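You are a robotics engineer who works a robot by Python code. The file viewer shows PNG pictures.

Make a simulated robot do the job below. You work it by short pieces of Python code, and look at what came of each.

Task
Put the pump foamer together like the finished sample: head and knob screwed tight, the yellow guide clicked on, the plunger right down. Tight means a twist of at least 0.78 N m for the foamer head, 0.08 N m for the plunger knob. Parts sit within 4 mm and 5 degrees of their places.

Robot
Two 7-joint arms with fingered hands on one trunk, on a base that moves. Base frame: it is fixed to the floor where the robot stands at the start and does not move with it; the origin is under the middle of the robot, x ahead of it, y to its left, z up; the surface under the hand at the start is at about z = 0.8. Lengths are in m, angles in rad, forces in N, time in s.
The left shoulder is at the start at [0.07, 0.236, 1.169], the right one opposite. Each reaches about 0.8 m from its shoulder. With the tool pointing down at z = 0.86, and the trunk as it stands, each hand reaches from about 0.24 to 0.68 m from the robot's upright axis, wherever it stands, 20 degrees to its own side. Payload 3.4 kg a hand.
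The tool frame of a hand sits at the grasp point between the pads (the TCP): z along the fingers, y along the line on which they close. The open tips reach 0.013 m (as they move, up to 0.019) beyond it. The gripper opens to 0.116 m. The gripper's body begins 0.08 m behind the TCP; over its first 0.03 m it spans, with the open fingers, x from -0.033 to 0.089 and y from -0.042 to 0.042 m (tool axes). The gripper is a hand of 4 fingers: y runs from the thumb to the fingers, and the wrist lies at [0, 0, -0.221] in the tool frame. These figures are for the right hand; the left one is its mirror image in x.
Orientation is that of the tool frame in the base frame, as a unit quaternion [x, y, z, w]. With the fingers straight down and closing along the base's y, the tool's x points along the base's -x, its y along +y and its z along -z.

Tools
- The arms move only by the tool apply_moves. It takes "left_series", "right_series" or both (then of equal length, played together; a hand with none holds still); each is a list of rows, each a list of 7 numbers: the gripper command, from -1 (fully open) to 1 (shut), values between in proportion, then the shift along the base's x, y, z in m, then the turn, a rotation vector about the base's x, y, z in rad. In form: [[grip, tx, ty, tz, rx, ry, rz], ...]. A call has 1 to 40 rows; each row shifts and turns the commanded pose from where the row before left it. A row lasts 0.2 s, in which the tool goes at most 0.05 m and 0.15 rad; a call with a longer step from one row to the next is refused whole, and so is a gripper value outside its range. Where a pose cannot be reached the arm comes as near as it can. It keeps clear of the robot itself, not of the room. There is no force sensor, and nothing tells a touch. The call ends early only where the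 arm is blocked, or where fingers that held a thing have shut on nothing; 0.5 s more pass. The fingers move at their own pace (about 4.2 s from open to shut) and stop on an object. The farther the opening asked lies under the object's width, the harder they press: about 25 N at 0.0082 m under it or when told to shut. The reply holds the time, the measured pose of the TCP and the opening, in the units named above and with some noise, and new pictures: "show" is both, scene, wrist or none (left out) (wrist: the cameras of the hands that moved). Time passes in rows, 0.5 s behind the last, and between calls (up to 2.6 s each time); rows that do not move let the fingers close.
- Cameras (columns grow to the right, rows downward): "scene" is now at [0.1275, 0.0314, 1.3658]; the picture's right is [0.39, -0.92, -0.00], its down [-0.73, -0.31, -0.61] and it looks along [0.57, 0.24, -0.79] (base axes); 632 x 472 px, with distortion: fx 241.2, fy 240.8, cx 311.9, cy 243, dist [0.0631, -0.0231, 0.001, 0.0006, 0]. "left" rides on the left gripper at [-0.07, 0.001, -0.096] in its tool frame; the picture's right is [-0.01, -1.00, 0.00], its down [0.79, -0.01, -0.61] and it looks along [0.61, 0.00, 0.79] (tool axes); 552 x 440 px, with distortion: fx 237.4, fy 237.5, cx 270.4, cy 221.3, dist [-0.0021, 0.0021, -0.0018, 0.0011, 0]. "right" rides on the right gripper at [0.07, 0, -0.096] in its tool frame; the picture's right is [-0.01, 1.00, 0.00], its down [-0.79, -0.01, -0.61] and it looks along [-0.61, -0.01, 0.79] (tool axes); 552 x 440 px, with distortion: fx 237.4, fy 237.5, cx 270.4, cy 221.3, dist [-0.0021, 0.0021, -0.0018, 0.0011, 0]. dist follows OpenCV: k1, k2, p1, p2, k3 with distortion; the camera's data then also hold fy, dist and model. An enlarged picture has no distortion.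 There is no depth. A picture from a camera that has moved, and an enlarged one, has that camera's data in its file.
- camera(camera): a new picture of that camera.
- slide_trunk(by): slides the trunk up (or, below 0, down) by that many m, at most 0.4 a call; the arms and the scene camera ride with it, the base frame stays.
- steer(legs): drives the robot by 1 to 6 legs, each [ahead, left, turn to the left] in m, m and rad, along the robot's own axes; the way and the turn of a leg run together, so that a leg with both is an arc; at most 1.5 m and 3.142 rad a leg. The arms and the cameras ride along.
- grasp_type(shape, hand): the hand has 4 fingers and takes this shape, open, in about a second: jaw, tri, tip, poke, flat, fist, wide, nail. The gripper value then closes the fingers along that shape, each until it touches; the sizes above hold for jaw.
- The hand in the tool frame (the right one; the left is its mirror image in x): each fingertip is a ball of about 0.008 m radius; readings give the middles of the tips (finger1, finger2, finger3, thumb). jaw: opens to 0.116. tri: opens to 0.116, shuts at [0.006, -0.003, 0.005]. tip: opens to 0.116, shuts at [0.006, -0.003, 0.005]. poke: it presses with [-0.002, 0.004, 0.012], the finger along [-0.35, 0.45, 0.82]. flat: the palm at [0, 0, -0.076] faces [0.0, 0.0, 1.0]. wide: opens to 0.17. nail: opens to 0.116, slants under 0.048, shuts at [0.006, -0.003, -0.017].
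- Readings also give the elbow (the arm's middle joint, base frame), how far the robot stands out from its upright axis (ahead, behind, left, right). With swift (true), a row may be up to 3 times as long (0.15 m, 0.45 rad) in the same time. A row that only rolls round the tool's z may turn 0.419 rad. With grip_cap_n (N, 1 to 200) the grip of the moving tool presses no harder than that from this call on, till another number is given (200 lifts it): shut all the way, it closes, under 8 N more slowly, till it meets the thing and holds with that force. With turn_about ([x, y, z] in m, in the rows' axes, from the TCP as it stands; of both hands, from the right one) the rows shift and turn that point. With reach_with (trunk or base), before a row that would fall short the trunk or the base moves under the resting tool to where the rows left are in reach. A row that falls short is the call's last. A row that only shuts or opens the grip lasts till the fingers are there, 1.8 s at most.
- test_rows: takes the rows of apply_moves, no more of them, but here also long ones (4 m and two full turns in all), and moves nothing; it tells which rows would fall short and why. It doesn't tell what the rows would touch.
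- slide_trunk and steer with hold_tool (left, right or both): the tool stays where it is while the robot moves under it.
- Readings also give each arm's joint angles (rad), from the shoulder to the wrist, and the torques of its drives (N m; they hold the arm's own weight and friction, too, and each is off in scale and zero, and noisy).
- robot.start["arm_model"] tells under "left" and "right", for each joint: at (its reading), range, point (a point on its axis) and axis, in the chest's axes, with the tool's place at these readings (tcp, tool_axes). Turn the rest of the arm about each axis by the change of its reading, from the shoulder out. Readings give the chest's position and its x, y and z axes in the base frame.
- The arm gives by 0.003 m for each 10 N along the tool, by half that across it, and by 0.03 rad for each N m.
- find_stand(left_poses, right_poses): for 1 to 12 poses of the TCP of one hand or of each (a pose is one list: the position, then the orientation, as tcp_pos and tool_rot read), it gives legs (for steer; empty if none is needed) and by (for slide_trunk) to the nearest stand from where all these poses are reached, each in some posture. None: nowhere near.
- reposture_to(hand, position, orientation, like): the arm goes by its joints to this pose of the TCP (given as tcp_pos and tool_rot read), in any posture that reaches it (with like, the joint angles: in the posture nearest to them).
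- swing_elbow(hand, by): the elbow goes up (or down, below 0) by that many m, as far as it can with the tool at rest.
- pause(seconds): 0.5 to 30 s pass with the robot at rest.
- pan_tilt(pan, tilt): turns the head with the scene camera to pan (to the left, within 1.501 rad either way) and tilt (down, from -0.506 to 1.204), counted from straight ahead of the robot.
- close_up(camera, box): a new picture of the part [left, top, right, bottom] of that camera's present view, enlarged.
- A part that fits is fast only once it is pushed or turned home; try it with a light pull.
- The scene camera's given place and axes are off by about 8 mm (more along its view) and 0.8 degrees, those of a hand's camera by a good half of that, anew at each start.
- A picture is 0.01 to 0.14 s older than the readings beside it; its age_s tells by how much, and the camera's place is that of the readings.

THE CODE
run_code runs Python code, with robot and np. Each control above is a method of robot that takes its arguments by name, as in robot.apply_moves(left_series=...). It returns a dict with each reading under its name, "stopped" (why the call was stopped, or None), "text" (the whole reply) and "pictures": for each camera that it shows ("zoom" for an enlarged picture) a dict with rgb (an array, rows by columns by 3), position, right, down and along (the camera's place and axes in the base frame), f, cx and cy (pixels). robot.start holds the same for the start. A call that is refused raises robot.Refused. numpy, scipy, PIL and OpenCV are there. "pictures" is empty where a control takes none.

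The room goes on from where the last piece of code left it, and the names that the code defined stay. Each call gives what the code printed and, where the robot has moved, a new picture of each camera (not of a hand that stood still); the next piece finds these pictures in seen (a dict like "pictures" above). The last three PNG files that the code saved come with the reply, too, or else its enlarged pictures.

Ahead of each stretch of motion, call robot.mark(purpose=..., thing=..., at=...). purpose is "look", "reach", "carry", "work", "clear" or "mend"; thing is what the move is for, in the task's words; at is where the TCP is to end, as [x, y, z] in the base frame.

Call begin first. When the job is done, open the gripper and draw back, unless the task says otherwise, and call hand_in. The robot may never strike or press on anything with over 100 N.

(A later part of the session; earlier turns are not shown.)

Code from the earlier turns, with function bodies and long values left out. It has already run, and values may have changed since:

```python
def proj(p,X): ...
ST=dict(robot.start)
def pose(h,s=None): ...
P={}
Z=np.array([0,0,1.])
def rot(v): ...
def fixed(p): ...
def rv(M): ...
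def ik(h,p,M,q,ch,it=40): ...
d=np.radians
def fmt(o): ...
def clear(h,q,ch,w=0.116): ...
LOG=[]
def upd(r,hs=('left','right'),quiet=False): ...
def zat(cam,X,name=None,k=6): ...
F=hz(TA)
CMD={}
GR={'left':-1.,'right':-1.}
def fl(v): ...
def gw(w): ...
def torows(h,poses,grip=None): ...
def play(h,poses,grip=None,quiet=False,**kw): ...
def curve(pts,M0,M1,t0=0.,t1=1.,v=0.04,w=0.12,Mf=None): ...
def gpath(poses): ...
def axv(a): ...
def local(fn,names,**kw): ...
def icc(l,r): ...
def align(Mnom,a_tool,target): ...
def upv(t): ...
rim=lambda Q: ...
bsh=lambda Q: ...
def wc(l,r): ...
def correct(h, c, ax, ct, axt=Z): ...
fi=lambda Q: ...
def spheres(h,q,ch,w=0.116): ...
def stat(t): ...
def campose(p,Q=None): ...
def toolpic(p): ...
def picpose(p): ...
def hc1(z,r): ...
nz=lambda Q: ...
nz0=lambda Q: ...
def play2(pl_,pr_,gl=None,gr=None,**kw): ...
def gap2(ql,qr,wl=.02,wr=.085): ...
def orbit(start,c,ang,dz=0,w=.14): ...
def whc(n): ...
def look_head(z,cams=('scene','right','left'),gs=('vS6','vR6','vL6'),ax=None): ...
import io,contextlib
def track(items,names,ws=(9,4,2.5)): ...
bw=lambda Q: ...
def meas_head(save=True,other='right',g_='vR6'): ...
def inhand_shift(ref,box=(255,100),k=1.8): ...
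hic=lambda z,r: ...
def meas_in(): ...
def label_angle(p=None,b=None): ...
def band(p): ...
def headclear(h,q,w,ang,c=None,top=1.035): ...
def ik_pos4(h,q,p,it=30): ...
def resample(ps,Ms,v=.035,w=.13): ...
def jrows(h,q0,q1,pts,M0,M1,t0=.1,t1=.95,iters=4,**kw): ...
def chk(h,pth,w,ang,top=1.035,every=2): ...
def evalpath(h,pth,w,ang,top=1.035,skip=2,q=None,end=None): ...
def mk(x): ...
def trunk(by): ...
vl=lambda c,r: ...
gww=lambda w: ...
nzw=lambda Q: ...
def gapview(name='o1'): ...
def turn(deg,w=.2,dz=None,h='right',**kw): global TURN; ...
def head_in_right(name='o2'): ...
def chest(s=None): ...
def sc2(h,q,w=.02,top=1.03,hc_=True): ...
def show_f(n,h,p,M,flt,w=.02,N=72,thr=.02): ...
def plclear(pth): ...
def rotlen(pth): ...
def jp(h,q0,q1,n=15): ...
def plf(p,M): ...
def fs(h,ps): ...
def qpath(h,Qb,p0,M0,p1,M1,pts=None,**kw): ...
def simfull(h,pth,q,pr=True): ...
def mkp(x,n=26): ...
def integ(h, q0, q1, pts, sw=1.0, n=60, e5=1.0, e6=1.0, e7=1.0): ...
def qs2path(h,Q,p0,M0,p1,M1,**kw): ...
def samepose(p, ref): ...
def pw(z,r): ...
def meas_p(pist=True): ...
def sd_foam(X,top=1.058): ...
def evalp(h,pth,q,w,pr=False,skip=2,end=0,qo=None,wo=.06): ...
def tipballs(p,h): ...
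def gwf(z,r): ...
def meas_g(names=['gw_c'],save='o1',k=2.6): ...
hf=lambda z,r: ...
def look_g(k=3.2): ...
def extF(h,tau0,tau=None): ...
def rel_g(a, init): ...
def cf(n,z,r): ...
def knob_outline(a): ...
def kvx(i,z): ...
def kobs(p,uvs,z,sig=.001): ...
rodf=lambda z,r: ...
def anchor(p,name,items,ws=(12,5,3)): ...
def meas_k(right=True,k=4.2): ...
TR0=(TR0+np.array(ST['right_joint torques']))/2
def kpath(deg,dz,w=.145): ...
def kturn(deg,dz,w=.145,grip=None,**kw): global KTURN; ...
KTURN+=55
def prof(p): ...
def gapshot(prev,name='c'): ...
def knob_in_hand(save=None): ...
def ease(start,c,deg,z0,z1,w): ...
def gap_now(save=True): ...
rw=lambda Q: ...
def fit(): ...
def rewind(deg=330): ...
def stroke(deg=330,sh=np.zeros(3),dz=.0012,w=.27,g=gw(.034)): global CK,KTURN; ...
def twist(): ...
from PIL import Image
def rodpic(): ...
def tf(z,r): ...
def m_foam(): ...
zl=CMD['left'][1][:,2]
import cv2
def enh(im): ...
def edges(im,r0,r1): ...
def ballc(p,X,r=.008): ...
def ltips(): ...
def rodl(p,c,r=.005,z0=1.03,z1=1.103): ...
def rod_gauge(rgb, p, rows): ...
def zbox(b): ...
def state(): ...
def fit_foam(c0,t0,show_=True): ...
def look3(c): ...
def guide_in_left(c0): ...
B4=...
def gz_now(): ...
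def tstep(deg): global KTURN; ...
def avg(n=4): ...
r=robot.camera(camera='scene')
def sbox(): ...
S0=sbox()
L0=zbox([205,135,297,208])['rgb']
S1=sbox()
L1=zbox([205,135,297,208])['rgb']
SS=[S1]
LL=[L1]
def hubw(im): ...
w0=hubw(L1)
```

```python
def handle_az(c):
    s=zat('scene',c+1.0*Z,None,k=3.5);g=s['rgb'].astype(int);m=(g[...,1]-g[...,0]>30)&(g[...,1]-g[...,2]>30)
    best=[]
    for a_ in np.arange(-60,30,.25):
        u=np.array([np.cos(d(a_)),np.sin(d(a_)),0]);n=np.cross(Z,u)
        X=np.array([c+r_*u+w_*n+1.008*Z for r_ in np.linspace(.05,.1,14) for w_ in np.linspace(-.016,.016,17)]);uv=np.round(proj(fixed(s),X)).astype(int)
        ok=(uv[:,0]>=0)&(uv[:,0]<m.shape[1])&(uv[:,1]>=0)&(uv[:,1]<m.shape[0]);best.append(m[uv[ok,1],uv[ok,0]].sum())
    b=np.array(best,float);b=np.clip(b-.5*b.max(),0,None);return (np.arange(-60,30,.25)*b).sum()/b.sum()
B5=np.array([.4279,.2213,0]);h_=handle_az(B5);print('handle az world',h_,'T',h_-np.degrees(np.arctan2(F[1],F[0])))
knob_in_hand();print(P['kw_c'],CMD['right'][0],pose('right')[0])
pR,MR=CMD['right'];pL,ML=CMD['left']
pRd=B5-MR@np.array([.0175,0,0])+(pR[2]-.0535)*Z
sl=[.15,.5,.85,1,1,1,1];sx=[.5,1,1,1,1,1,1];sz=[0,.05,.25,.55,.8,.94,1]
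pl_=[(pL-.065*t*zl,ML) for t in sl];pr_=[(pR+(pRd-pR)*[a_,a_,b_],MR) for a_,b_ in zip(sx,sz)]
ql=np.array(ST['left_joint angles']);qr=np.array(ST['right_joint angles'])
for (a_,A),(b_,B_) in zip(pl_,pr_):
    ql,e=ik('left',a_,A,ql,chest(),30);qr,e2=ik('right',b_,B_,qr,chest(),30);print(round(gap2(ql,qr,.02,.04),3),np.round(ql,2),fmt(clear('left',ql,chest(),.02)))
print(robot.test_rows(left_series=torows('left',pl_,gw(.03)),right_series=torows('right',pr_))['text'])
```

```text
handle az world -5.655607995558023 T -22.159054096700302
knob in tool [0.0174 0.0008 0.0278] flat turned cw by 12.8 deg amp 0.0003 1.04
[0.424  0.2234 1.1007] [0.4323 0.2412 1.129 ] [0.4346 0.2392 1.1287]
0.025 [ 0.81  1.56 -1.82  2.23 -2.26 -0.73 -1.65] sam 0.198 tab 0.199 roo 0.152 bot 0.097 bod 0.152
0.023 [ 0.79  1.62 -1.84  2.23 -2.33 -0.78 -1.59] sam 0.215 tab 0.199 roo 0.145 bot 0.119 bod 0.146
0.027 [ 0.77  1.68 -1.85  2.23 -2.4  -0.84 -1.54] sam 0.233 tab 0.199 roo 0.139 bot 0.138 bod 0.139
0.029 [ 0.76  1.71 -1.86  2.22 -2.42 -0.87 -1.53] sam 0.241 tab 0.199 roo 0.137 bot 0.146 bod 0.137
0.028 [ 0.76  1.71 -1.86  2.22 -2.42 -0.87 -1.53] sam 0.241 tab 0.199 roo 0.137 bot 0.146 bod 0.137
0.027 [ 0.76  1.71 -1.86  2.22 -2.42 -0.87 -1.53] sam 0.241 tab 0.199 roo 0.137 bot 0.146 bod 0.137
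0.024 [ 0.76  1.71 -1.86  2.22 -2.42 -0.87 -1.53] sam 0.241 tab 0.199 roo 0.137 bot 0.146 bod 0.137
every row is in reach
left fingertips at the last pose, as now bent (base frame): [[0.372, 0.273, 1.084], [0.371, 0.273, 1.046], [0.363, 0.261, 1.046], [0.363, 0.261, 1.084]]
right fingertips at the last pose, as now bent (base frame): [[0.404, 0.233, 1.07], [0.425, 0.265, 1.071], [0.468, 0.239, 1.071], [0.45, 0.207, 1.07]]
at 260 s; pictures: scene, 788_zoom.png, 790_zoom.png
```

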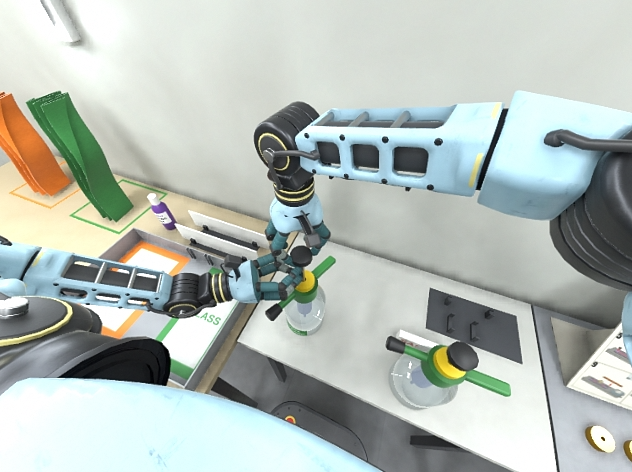

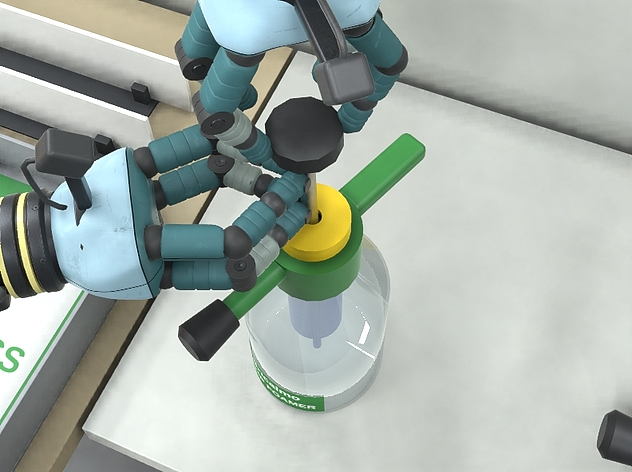

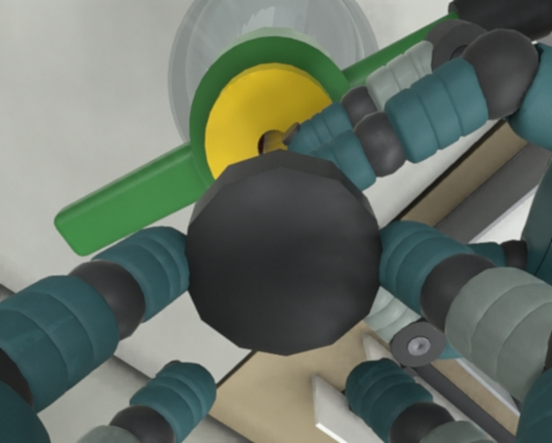

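```python
B5=np.array([.4274,.2213,0]);pRd=B5-MR@np.array([.0175,0,0])+(pR[2]-.053)*Z
pr_=[(pR+(pRd-pR)*[a_,a_,b_],MR) for a_,b_ in zip(sx,sz)]
robot.mark(purpose='work',thing='plunger',at=fl(pRd))
play2(pl_,pr_,gw(.03),None)
state();print(extF('right',TR0));knob_in_hand('o1');print(P['kw_c'])
B6=guide_in_left(B5)
fit_foam(B5+1.0133*Z,np.zeros(2))
```

```text
! left joints allow a turn about the tool's z of [1.571, -4.538]
! right joints allow a turn about the tool's z of [0.698, -5.236]
t 261.8 left p [0.3659 0.2706 1.0657] T [0.4277 0.1555 1.0657] z [ 0.791 -0.611 -0.001] x [-0.002 -0.001 -1.   ] w 0.0292 
   q [0.744, 1.709, -1.841, 2.218, -2.421, -0.871, -1.525] elbT [0.165 0.459 1.313] tau [1.87, 5.69, 3.01, 2.41, 0.08, -0.86, 0.0]
t 261.8 right p [0.4366 0.236  1.0764] T [0.4857 0.1023 1.0764] z [ 0.003 -0.001 -1.   ] x [-0.512 -0.859 -0.001] w 0.0333 
   q [1.922, -0.314, -1.96, 1.251, -1.075, 1.236, 2.222] elbT [ 0.406 -0.182  1.385] tau [11.8, 3.13, 4.51, -1.73, 0.09, -0.16, -0.07]
  err left [ 0.0015 -0.     -0.0001] [-0.0009  0.0018 -0.0034] chest z 1.3095
  clr sam 0.239 tab 0.199 roo 0.137 bot 0.147 bod 0.135
  err right [ 0.0003 -0.0004  0.0004] [-0.0007 -0.0027 -0.0044] chest z 1.3095
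  clr sam 0.191 tab 0.335 roo 0.237 bot 0.142 bod 0.096
t 261.8 tauR [0.09, -0.16, -0.07] tauL [0.08, -0.86, 0.0] wL 0.0292 Lp [0.3659, 0.2706, 1.0657] 
 L [[-0.0186, 0.0235, 0.005], [0.0185, 0.0226, 0.0036], [0.0199, -0.0229, 0.005], [-0.0193, -0.0231, 0.0055]] 
 R [[0.0195, 0.0281, 0.0063], [-0.0194, 0.0252, 0.0049], [-0.0194, -0.0251, 0.0046], [0.0184, -0.0254, 0.0047]]
side force [-0.79  0.53] twist -0.033
[ 0.0237  0.3351 -0.4908]
knob in tool [0.0172 0.0014 0.0281] flat turned cw by 13.6 deg amp 0.0003 1.35
[0.427  0.2201 1.047 ]
guide 2.19 [0.4271 0.222  0.    ] in left tool [ 0.0358 -0.0004  0.0779]
1.26 [0.4296 0.2211 1.0106] [ 0.0028 -0.0389] 2.2338839408194415
bottom [0.429  0.2294 0.7981] moved 0.029558023516032383 guide in left tool [ 0.0385 -0.      0.0809]
at 262 s; pictures: scene, right, left, o1.png, o2.png, o3.png
```

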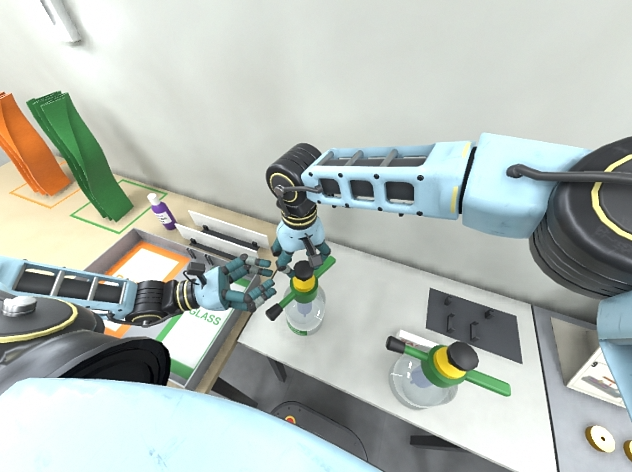

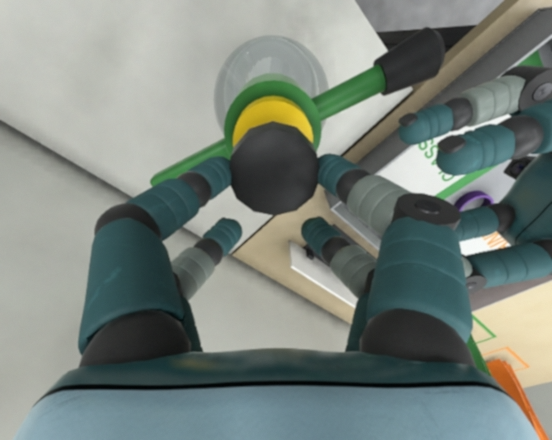

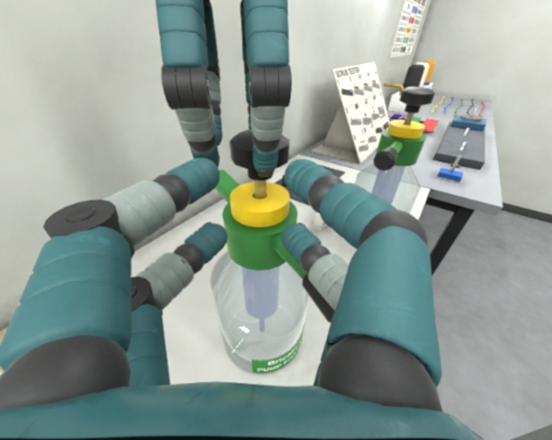

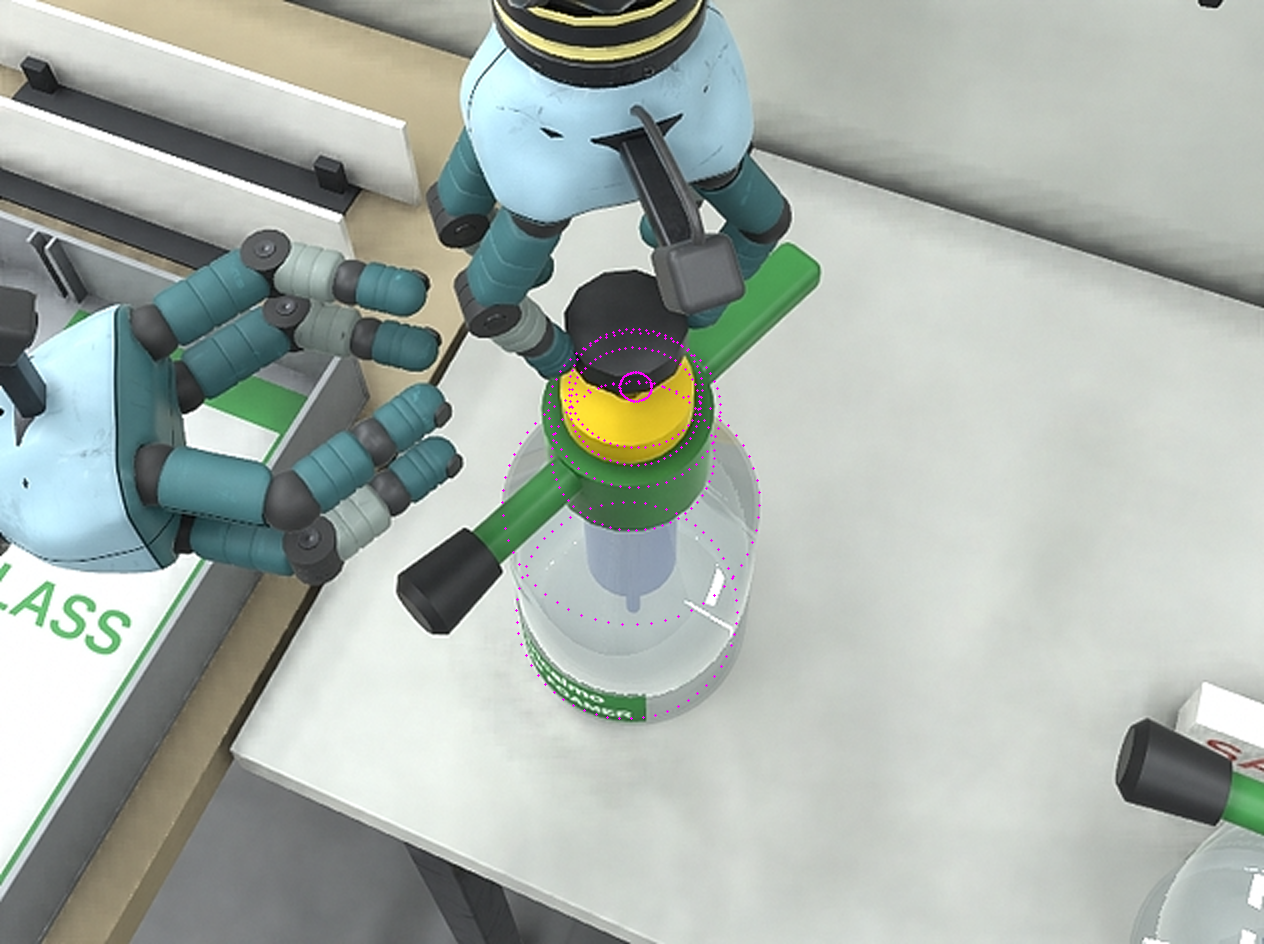

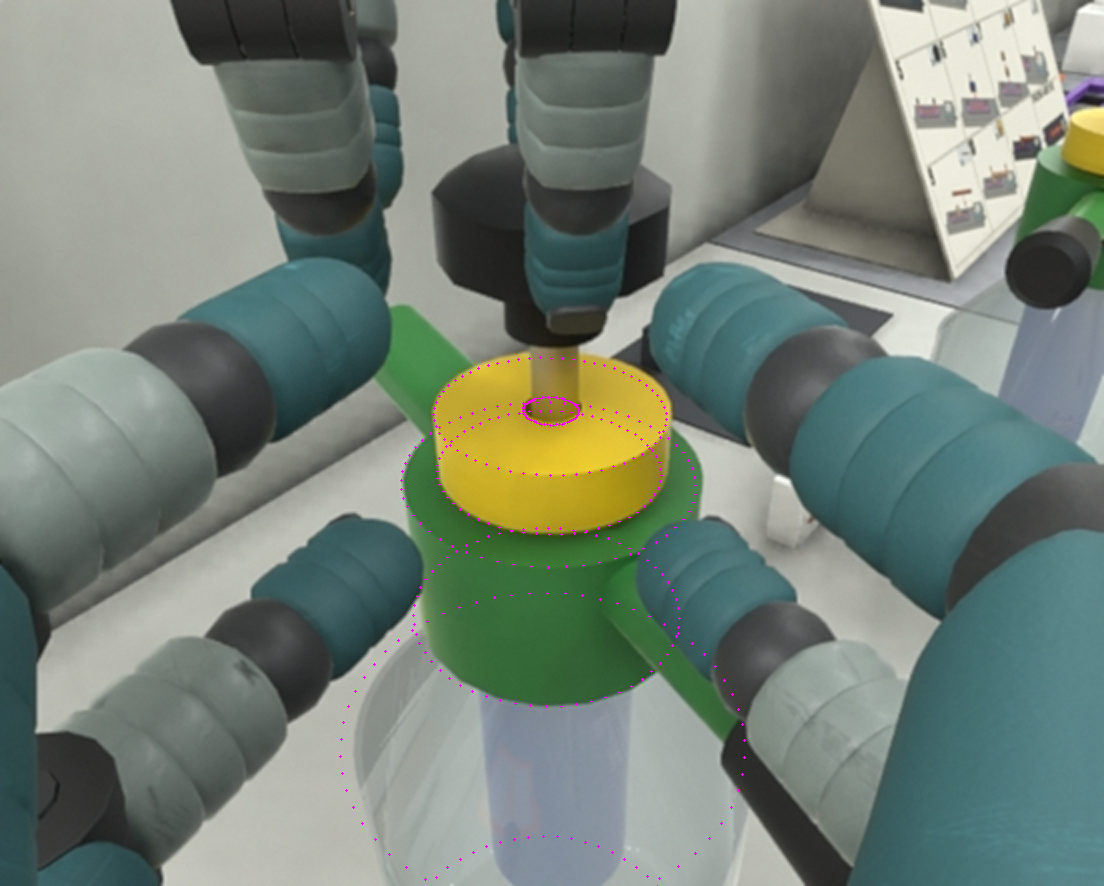

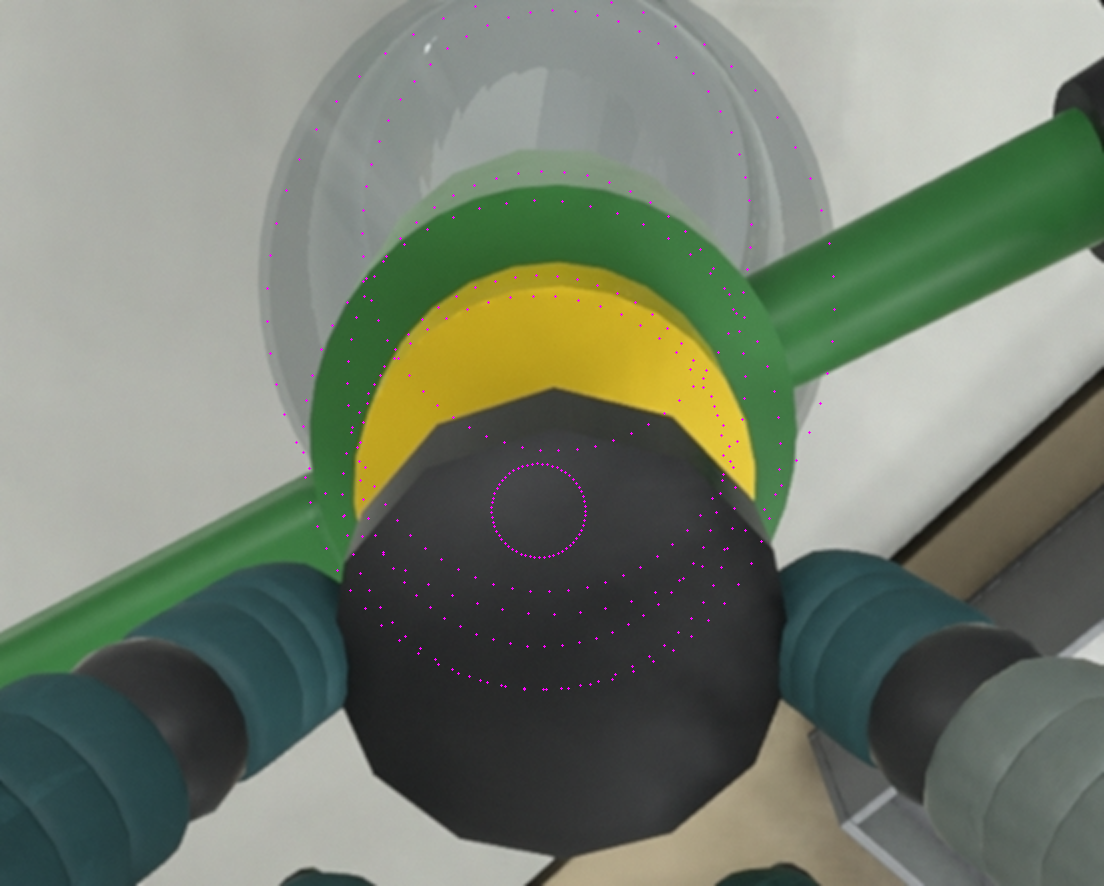

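```python
B6=np.array([.4272,.2221,0]);pR,MR=CMD['right'];pC=B6+(pR[2]+.0003)*Z
ss=[.12,.38,.64,.88,1.]
pr_=[(pR+(pC-pR)*0,MR)]
off=MR.T@((B6-pR)*[1,1,0])
for t in ss:
    M=rot([0,0,d(90)*t])@MR;pr_.append((B6+(pR[2]+.0003*t)*Z-M@off*(1-t),M))
ql=np.array(ST['left_joint angles']);qr=np.array(ST['right_joint angles'])
for b_,B_ in pr_:
    qr,e2=ik('right',b_,B_,qr,chest(),30);print(round(gap2(ql,qr,.03,.055),3),np.round(qr,2))
    assert gap2(ql,qr,.03,.055)>.008
robot.mark(purpose='reach',thing='plunger knob',at=fl(pC))
play('right',pr_[:1],gw(.054),quiet=True);assert ST['right_width']>.05
play('right',pr_[1:],swift=True)
KT=np.array([0,0,.005]);state();knob_in_hand('o1');print(P['kw_c']);TR0=np.array(ST['right_joint torques'])
```

```text
0.021 [ 1.92 -0.31 -1.96  1.25 -1.08  1.23  2.21]
0.016 [ 1.9  -0.31 -1.94  1.26 -1.1   1.24  2.04]
0.021 [ 1.88 -0.28 -1.91  1.3  -1.15  1.26  1.67]
0.022 [ 1.86 -0.26 -1.88  1.33 -1.2   1.28  1.29]
0.037 [ 1.83 -0.23 -1.85  1.35 -1.24  1.3   0.93]
0.036 [ 1.82 -0.22 -1.84  1.36 -1.26  1.31  0.74]
! right joints allow a turn about the tool's z of [0.698, -5.236]
! right joints allow a turn about the tool's z of [2.269, -3.665]
t 266.0 right p [0.4272 0.2221 1.0757] T [0.4727 0.0916 1.0757] z [ 0.001 -0.004 -1.   ] x [ 0.863 -0.506  0.003] w 0.0529 
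   q [1.817, -0.225, -1.834, 1.361, -1.26, 1.321, 0.745] elbT [ 0.422 -0.203  1.366] tau [11.38, 3.37, 4.82, -0.89, -0.17, -0.02, -0.08]
  err right [ 0.      0.     -0.0006] [-0.0044 -0.0009  0.0024] chest z 1.3095
  clr sam 0.168 tab 0.335 roo 0.239 bot 0.142 bod 0.117
t 266.0 tauR [-0.17, -0.02, -0.08] tauL [0.12, -0.86, -0.03] wL 0.0292 Lp [0.3659, 0.2706, 1.0657] 
 L [[-0.0186, 0.0235, 0.005], [0.0185, 0.0226, 0.0036], [0.0199, -0.0229, 0.005], [-0.0193, -0.0231, 0.0055]] 
 R [[0.0183, 0.0354, 0.0039], [-0.0195, 0.0354, 0.0046], [-0.0194, -0.0346, 0.0052], [0.0183, -0.0349, 0.0052]]
side force [0.46 0.1 ] twist -0.025
knob in tool [-0.001  -0.0021  0.0274] flat turned cw by -14.7 deg amp 0.0003 1.77
[0.428  0.2224 1.048 ]
at 266 s; pictures: scene, right, left, o1.png
```

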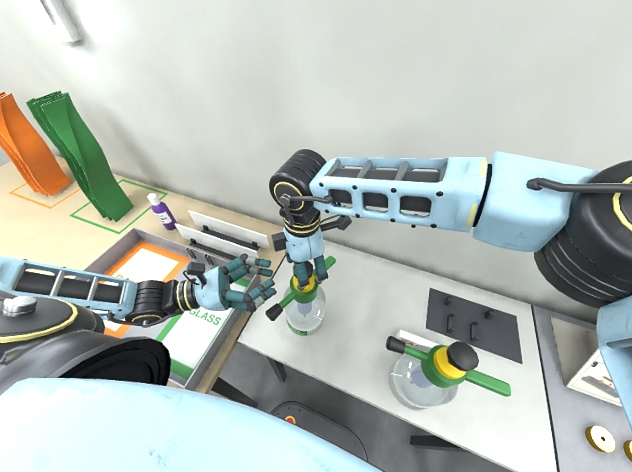

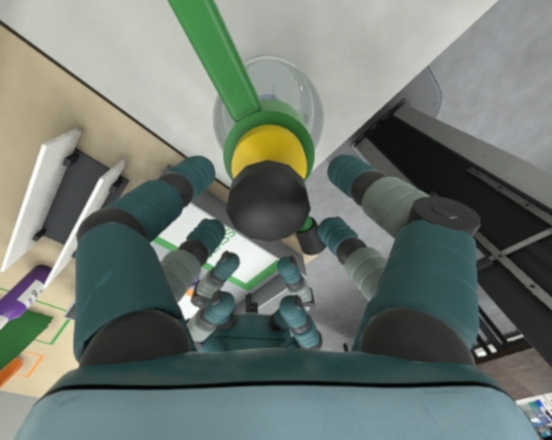

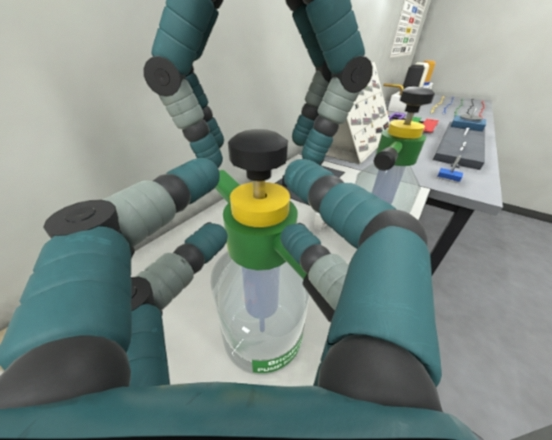

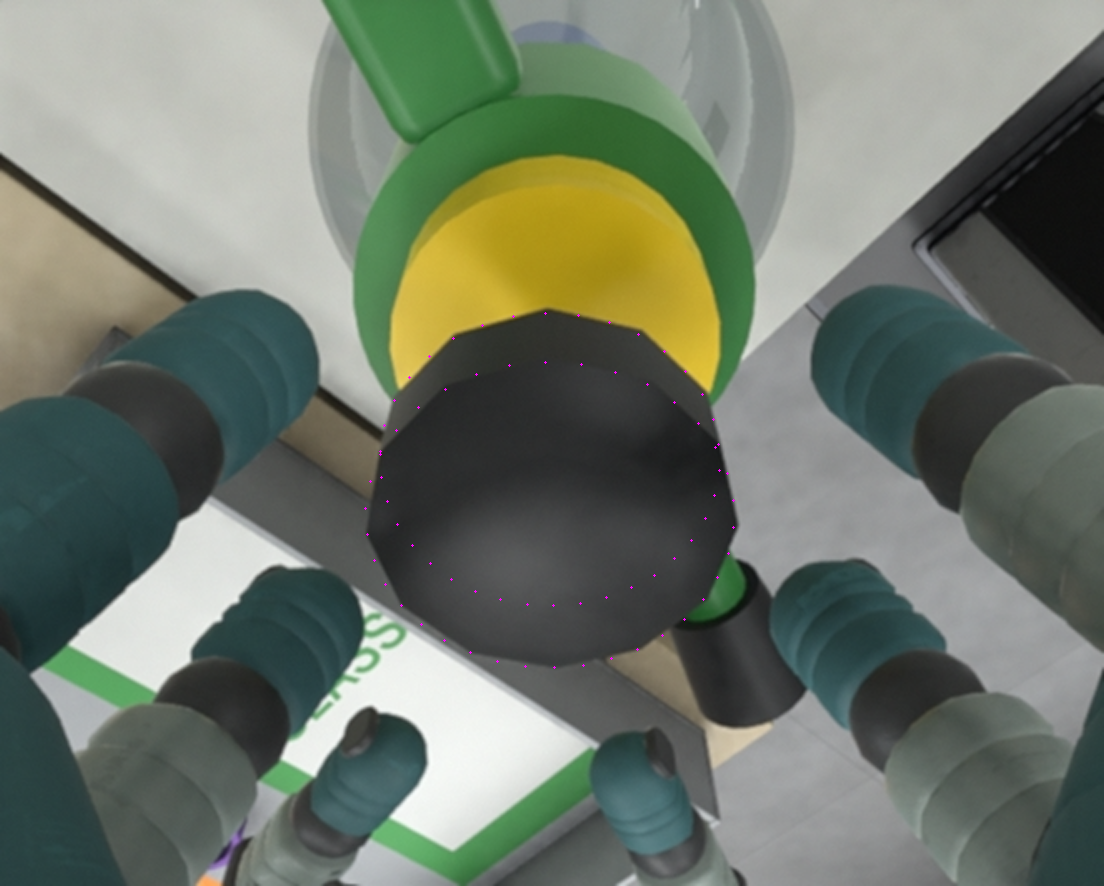

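```python
pR,MR=CMD['right'];pG=pR+MR@np.array([-.0006,-.0015,0])
robot.mark(purpose='work',thing='plunger knob',at=fl(pG-.005*Z))
play('right',[(pG,MR),(pG,MR)],gw(.015),quiet=True,grip_cap_n=200)
state();print('w',ST['right_width'],'F',extF('right',TR0),ST['right_tcp_pos'],ST['right_joint torques']);c,ang=knob_in_hand()
if ST['right_width']>.019 and np.hypot(c[0],c[1])<.004:
    play('right',[(pG-.0025*Z,MR),(pG-.005*Z,MR)],quiet=True)
    state();print('w',ST['right_width'],'F',extF('right',TR0),ST['right_tcp_pos'],ST['right_joint torques']);knob_in_hand('o1');print(P['kw_c'])
zat('left',B6+1.05*Z,'o2',k=3);
```

```text
! right joints allow a turn about the tool's z of [2.269, -3.665]
t 267.0 tauR [-0.16, -0.07, -0.06] tauL [0.09, -0.86, 0.02] wL 0.0292 Lp [0.3659, 0.2705, 1.0657] 
 L [[-0.0186, 0.0235, 0.005], [0.0185, 0.0226, 0.0036], [0.0199, -0.0229, 0.005], [-0.0193, -0.0231, 0.0055]] 
 R [[0.0188, 0.0205, 0.0045], [-0.0202, 0.0211, 0.0047], [-0.0191, -0.0185, 0.0044], [0.0189, -0.0185, 0.0034]]
side force [0.39 0.31] twist -0.005
w 0.0243 F [-0.293   0.4377  0.734 ] [0.4273, 0.2245, 1.0768] [11.6, 2.49, 5.23, -1.46, -0.16, -0.07, -0.06]
knob in tool [-0.0002  0.0003  0.0278] flat turned cw by 15.0 deg amp 0.0003 1.16
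! right joints allow a turn about the tool's z of [2.269, -3.665]
t 268.0 tauR [-0.18, 0.08, -0.11] tauL [0.1, -0.82, 0.02] wL 0.0292 Lp [0.3654, 0.2704, 1.0657] 
 L [[-0.0186, 0.0235, 0.005], [0.0185, 0.0226, 0.0036], [0.0199, -0.0229, 0.005], [-0.0193, -0.0231, 0.0055]] 
 R [[0.0193, 0.0188, 0.0042], [-0.0197, 0.0182, 0.004], [-0.019, -0.0178, 0.0035], [0.0193, -0.0174, 0.003]]
side force [ 0.56 -0.33] twist -0.055
w 0.0252 F [-0.274  -0.1426 -9.376 ] [0.4259, 0.2227, 1.0744] [8.41, 1.42, 2.31, -0.46, -0.18, 0.08, -0.11]
knob in tool [-0.      0.0003  0.0267] flat turned cw by 14.0 deg amp 0.0003 1.28
[0.4274 0.2226 1.0478]
at 268 s; pictures: scene, right, o1.png, o2.png
```

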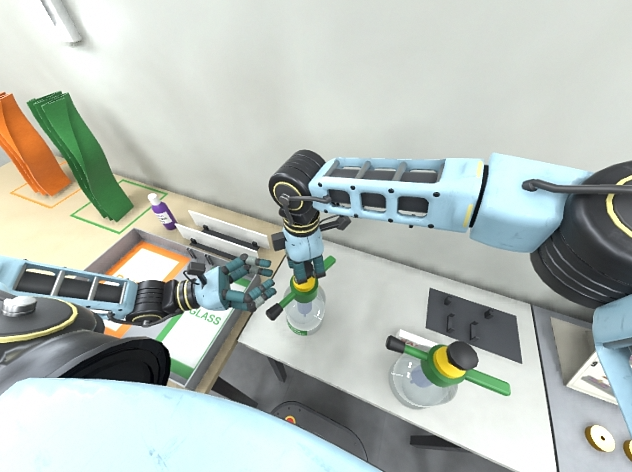

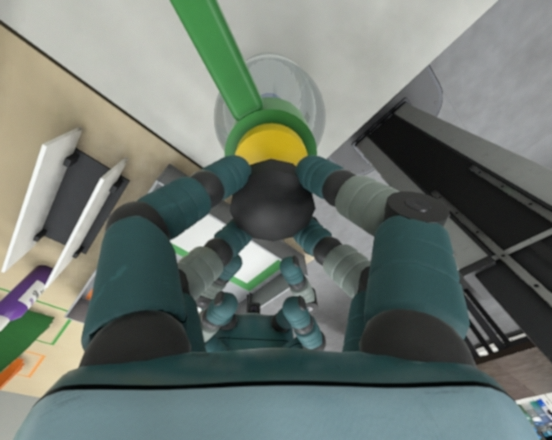

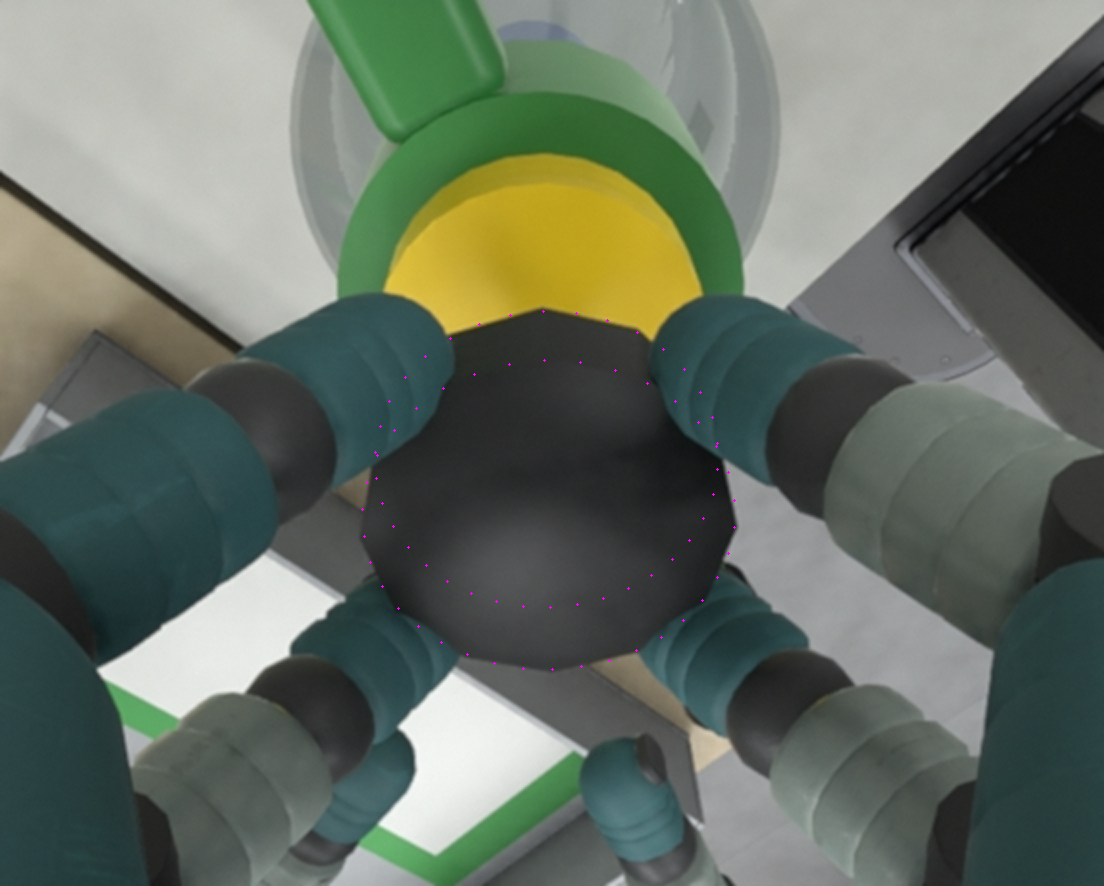

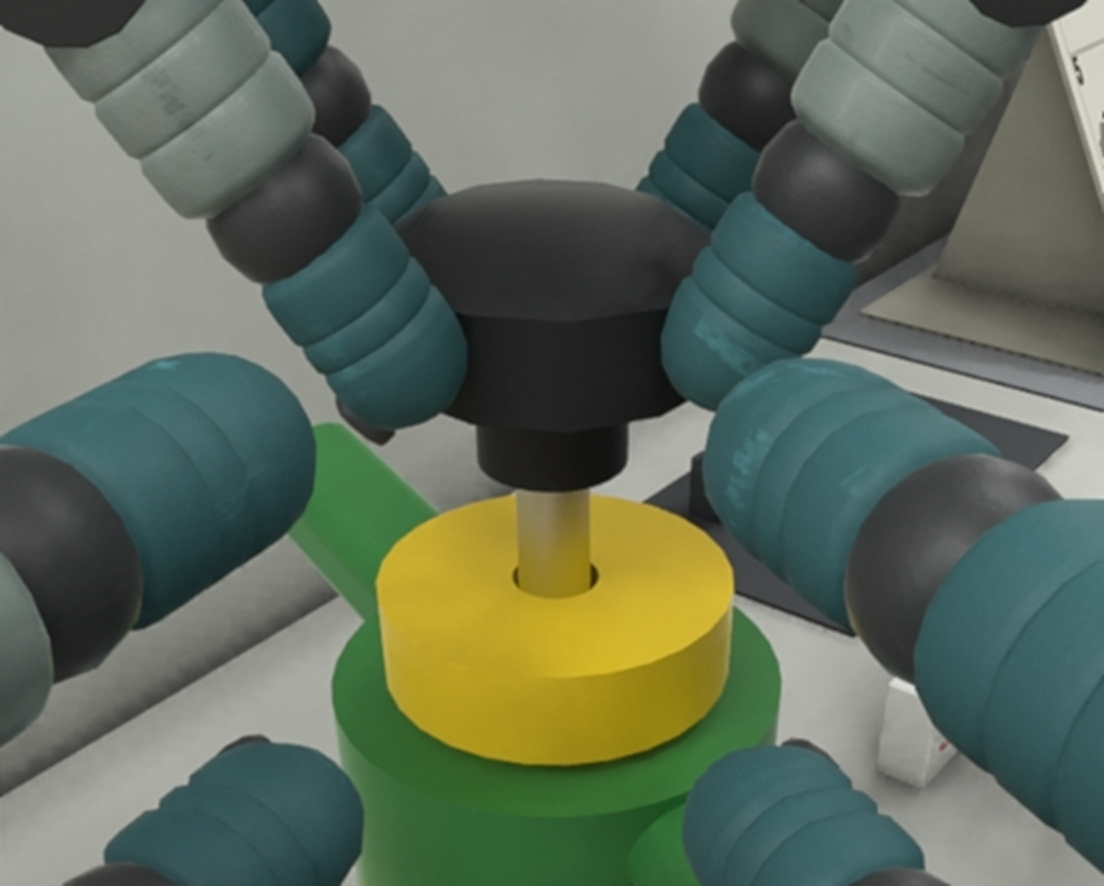

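```python
CK=CMD['right'][0]*[1,1,0]
robot.mark(purpose='work',thing='plunger knob',at=fl(CMD['right'][0]-.0025*Z))
def pstep(deg,dz=0,w=.09):
    global KTURN
    with contextlib.redirect_stdout(io.StringIO()): r=play('right',ease(CMD['right'],CK,deg,0,-dz,w),quiet=True)
    KTURN+=deg;t=ST['right_joint torques'][6]+.045;a_,A=pose('right')
    print('--',KTURN,r['stopped'],'TW %.3f'%t,'tauR',ST['right_joint torques'][4:],'F',extF('right',TR0).round(1),'q7',ST['right_joint angles'][6],'dp',np.round(a_-CMD['right'][0],4),'lag',np.round(rv(A@CMD['right'][1].T),4),'w',ST['right_width'])
    c,ang=knob_in_hand();SS.append(sbox());return t,c,ang
SS=[sbox()]
for dg,dz in ((12,.0025),(12,0)):
    t,c,ang=pstep(dg,dz)
    if t>.16 or c[2]<.023: break
Image.fromarray(np.hstack([s_[:,100:600] for s_ in SS])).save('o1.png');zat('left',B6+1.0*Z,'o2',k=2);
```

```text
-- 1513 None TW 0.105 tauR [-0.14, -0.08, 0.06] F [ -0.1   0.4 -12.2] q7 0.937 dp [-0.0011 -0.0011  0.0054] lag [0.0015 0.0037 0.0055] w 0.0248
knob in tool [0.     0.0007 0.0263] flat turned cw by 12.6 deg amp 0.0003 1.54
-- 1525 None TW 0.105 tauR [-0.1, -0.23, 0.06] F [ -0.5   1.1 -13. ] q7 1.141 dp [-0.0013 -0.0008  0.0054] lag [0.0037 0.0071 0.0045] w 0.0249
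knob in tool [-0.0001  0.0003  0.0269] flat turned cw by 13.6 deg amp 0.0003 1.16
at 270 s; pictures: scene, right, o1.png, o2.png
```

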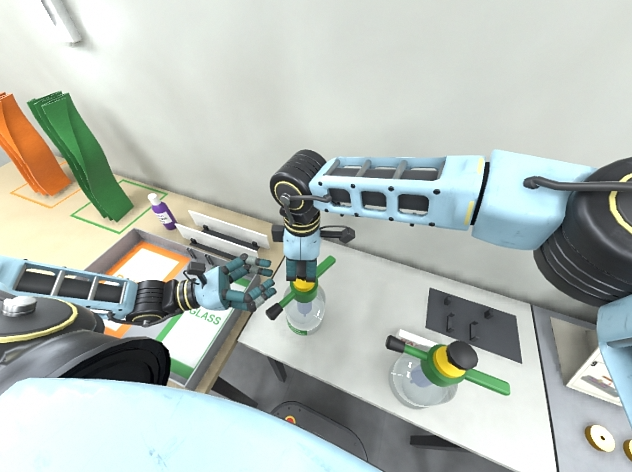

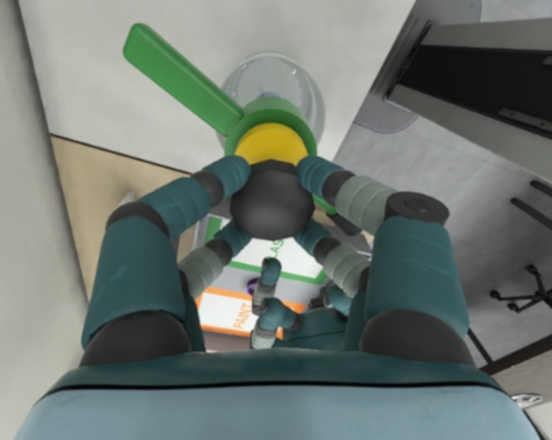

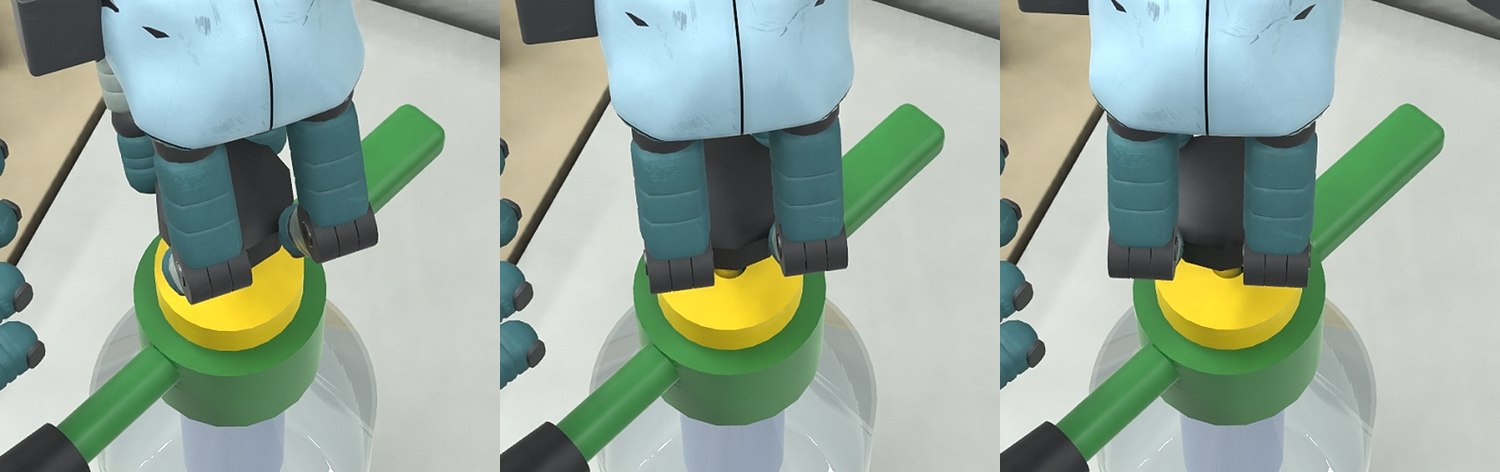

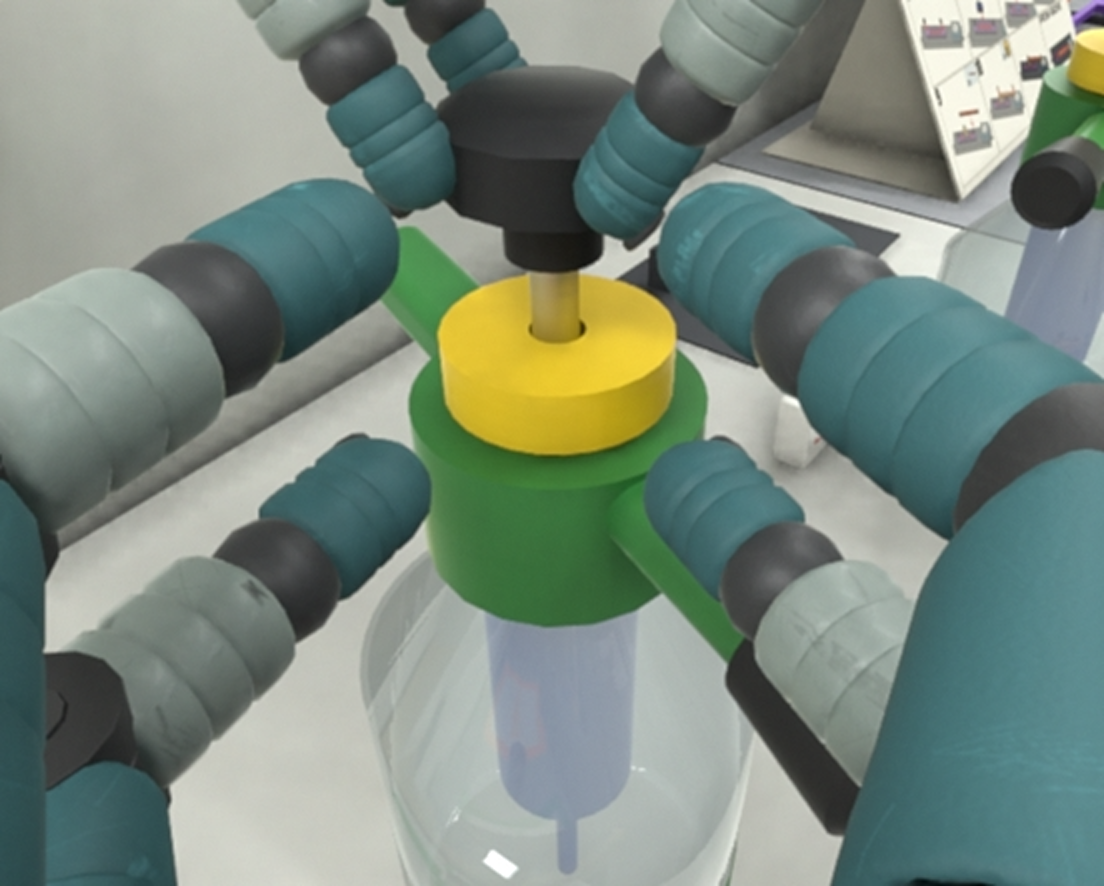

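```python
robot.mark(purpose='work',thing='plunger knob',at=fl(CMD['right'][0]-.0035*Z))
SS=SS[-1:]
for dg,dz in ((14,.0035),(12,0)):
    t,c,ang=pstep(dg,dz)
    if t>.185 or c[2]<.023: break
tt=[]
for i in range(3):
    with contextlib.redirect_stdout(io.StringIO()): upd(robot.pause(seconds=.5),quiet=True)
    tt.append(ST['right_joint torques'][6])
print('tau7 at rest',tt)
Image.fromarray(np.hstack([s_[:,100:600] for s_ in SS])).save('o1.png');zat('left',B6+1.05*Z,'o2',k=3);
```

```text
-- 1539 None TW 0.255 tauR [-0.07, -0.19, 0.21] F [ -0.3   0.8 -20.5] q7 1.381 dp [-0.0005  0.0007  0.0089] lag [0.0062 0.0055 0.0048] w 0.0254
knob in tool [0.0003 0.0004 0.0258] flat turned cw by 13.9 deg amp 0.0003 1.33
tau7 at rest [0.07, 0.02, -0.07]
at 273 s; pictures: scene, right, left, o1.png, o2.png
```

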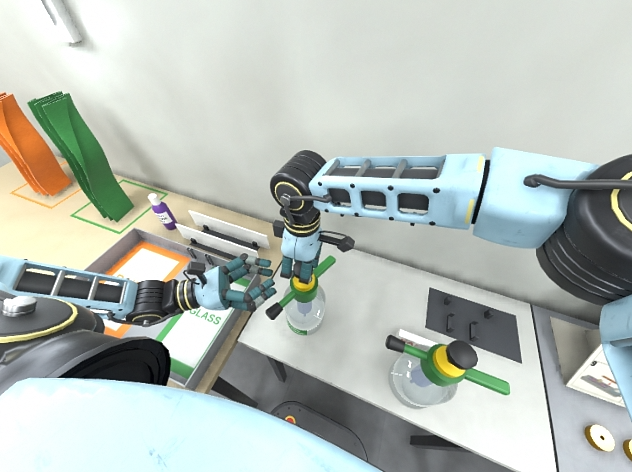

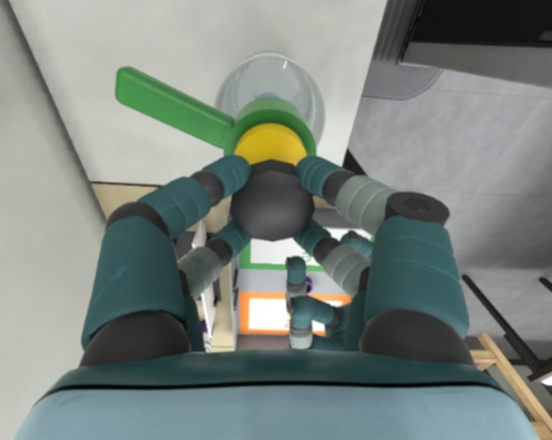

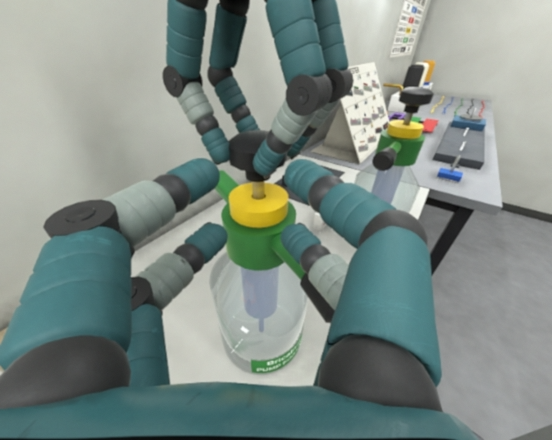

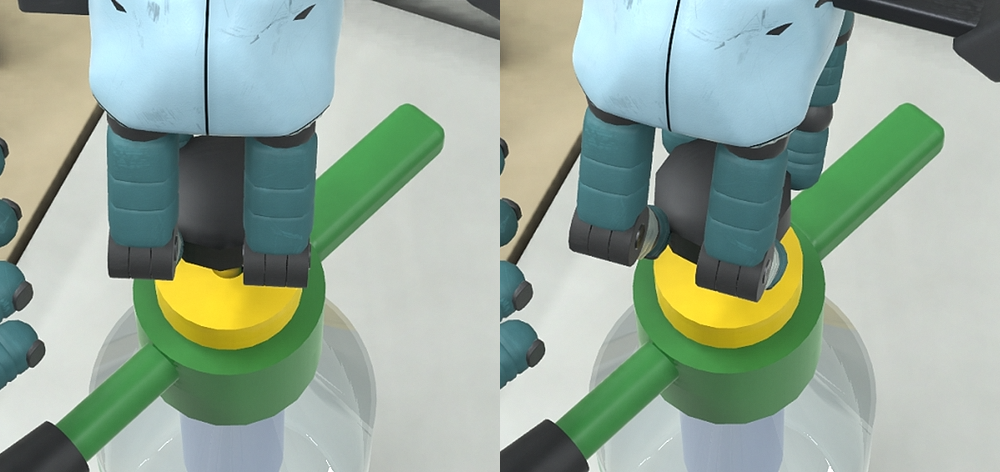

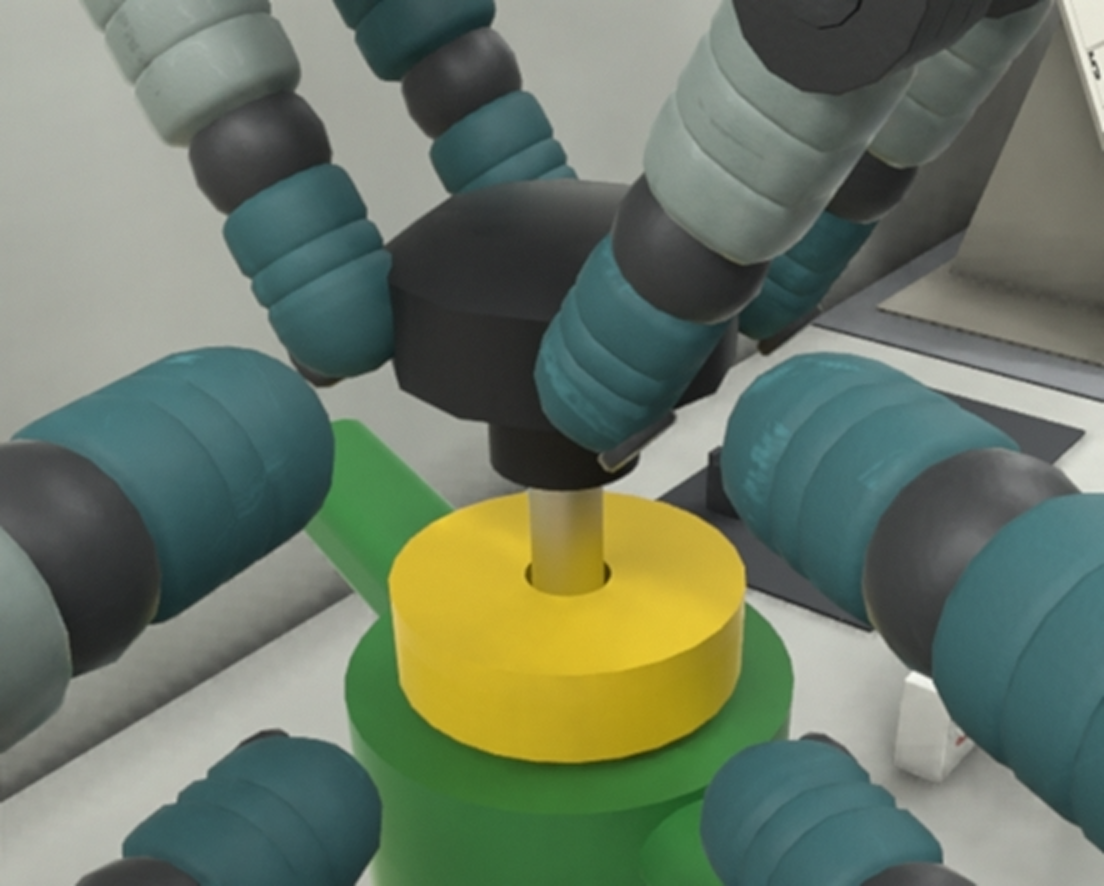

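```python
pR,MR=CMD['right']
robot.mark(purpose='clear',thing='plunger knob',at=fl(pR+.009*Z))
play('right',[(pR+.0045*Z,MR),(pR+.009*Z,MR),(pR+.009*Z,MR)],[GR['right'],GR['right'],gw(.06)],quiet=True)
state();print(ST['right_width']);knob_in_hand();print(P['kw_c'])
l=zat('left',B6+1.02*Z,'o1',k=2.5);ls=zat('left',P['Sc']+.007*Z,'o2',k=5.5);zat('left',B6+.92*Z,'o3',k=2);
```

```text
! right joints allow a turn about the tool's z of [1.745, -4.363]
t 274.7 tauR [-0.12, -0.01, -0.13] tauL [0.09, -0.88, 0.0] wL 0.0292 Lp [0.3657, 0.2702, 1.0648] 
 L [[-0.0186, 0.0235, 0.005], [0.0185, 0.0226, 0.0036], [0.0199, -0.0229, 0.005], [-0.0193, -0.0231, 0.0055]] 
 R [[0.0186, 0.0383, 0.0038], [-0.0189, 0.0387, 0.0047], [-0.0194, -0.038, 0.0053], [0.0188, -0.0379, 0.005]]
side force [ 0.18 -0.01] twist -0.075
0.0605
knob in tool [0.0003 0.0003 0.0273] flat turned cw by 13.5 deg amp 0.0003 0.64
[0.4272 0.222  1.0467]
at 275 s; pictures: scene, right, left, o1.png, o2.png, o3.png
```

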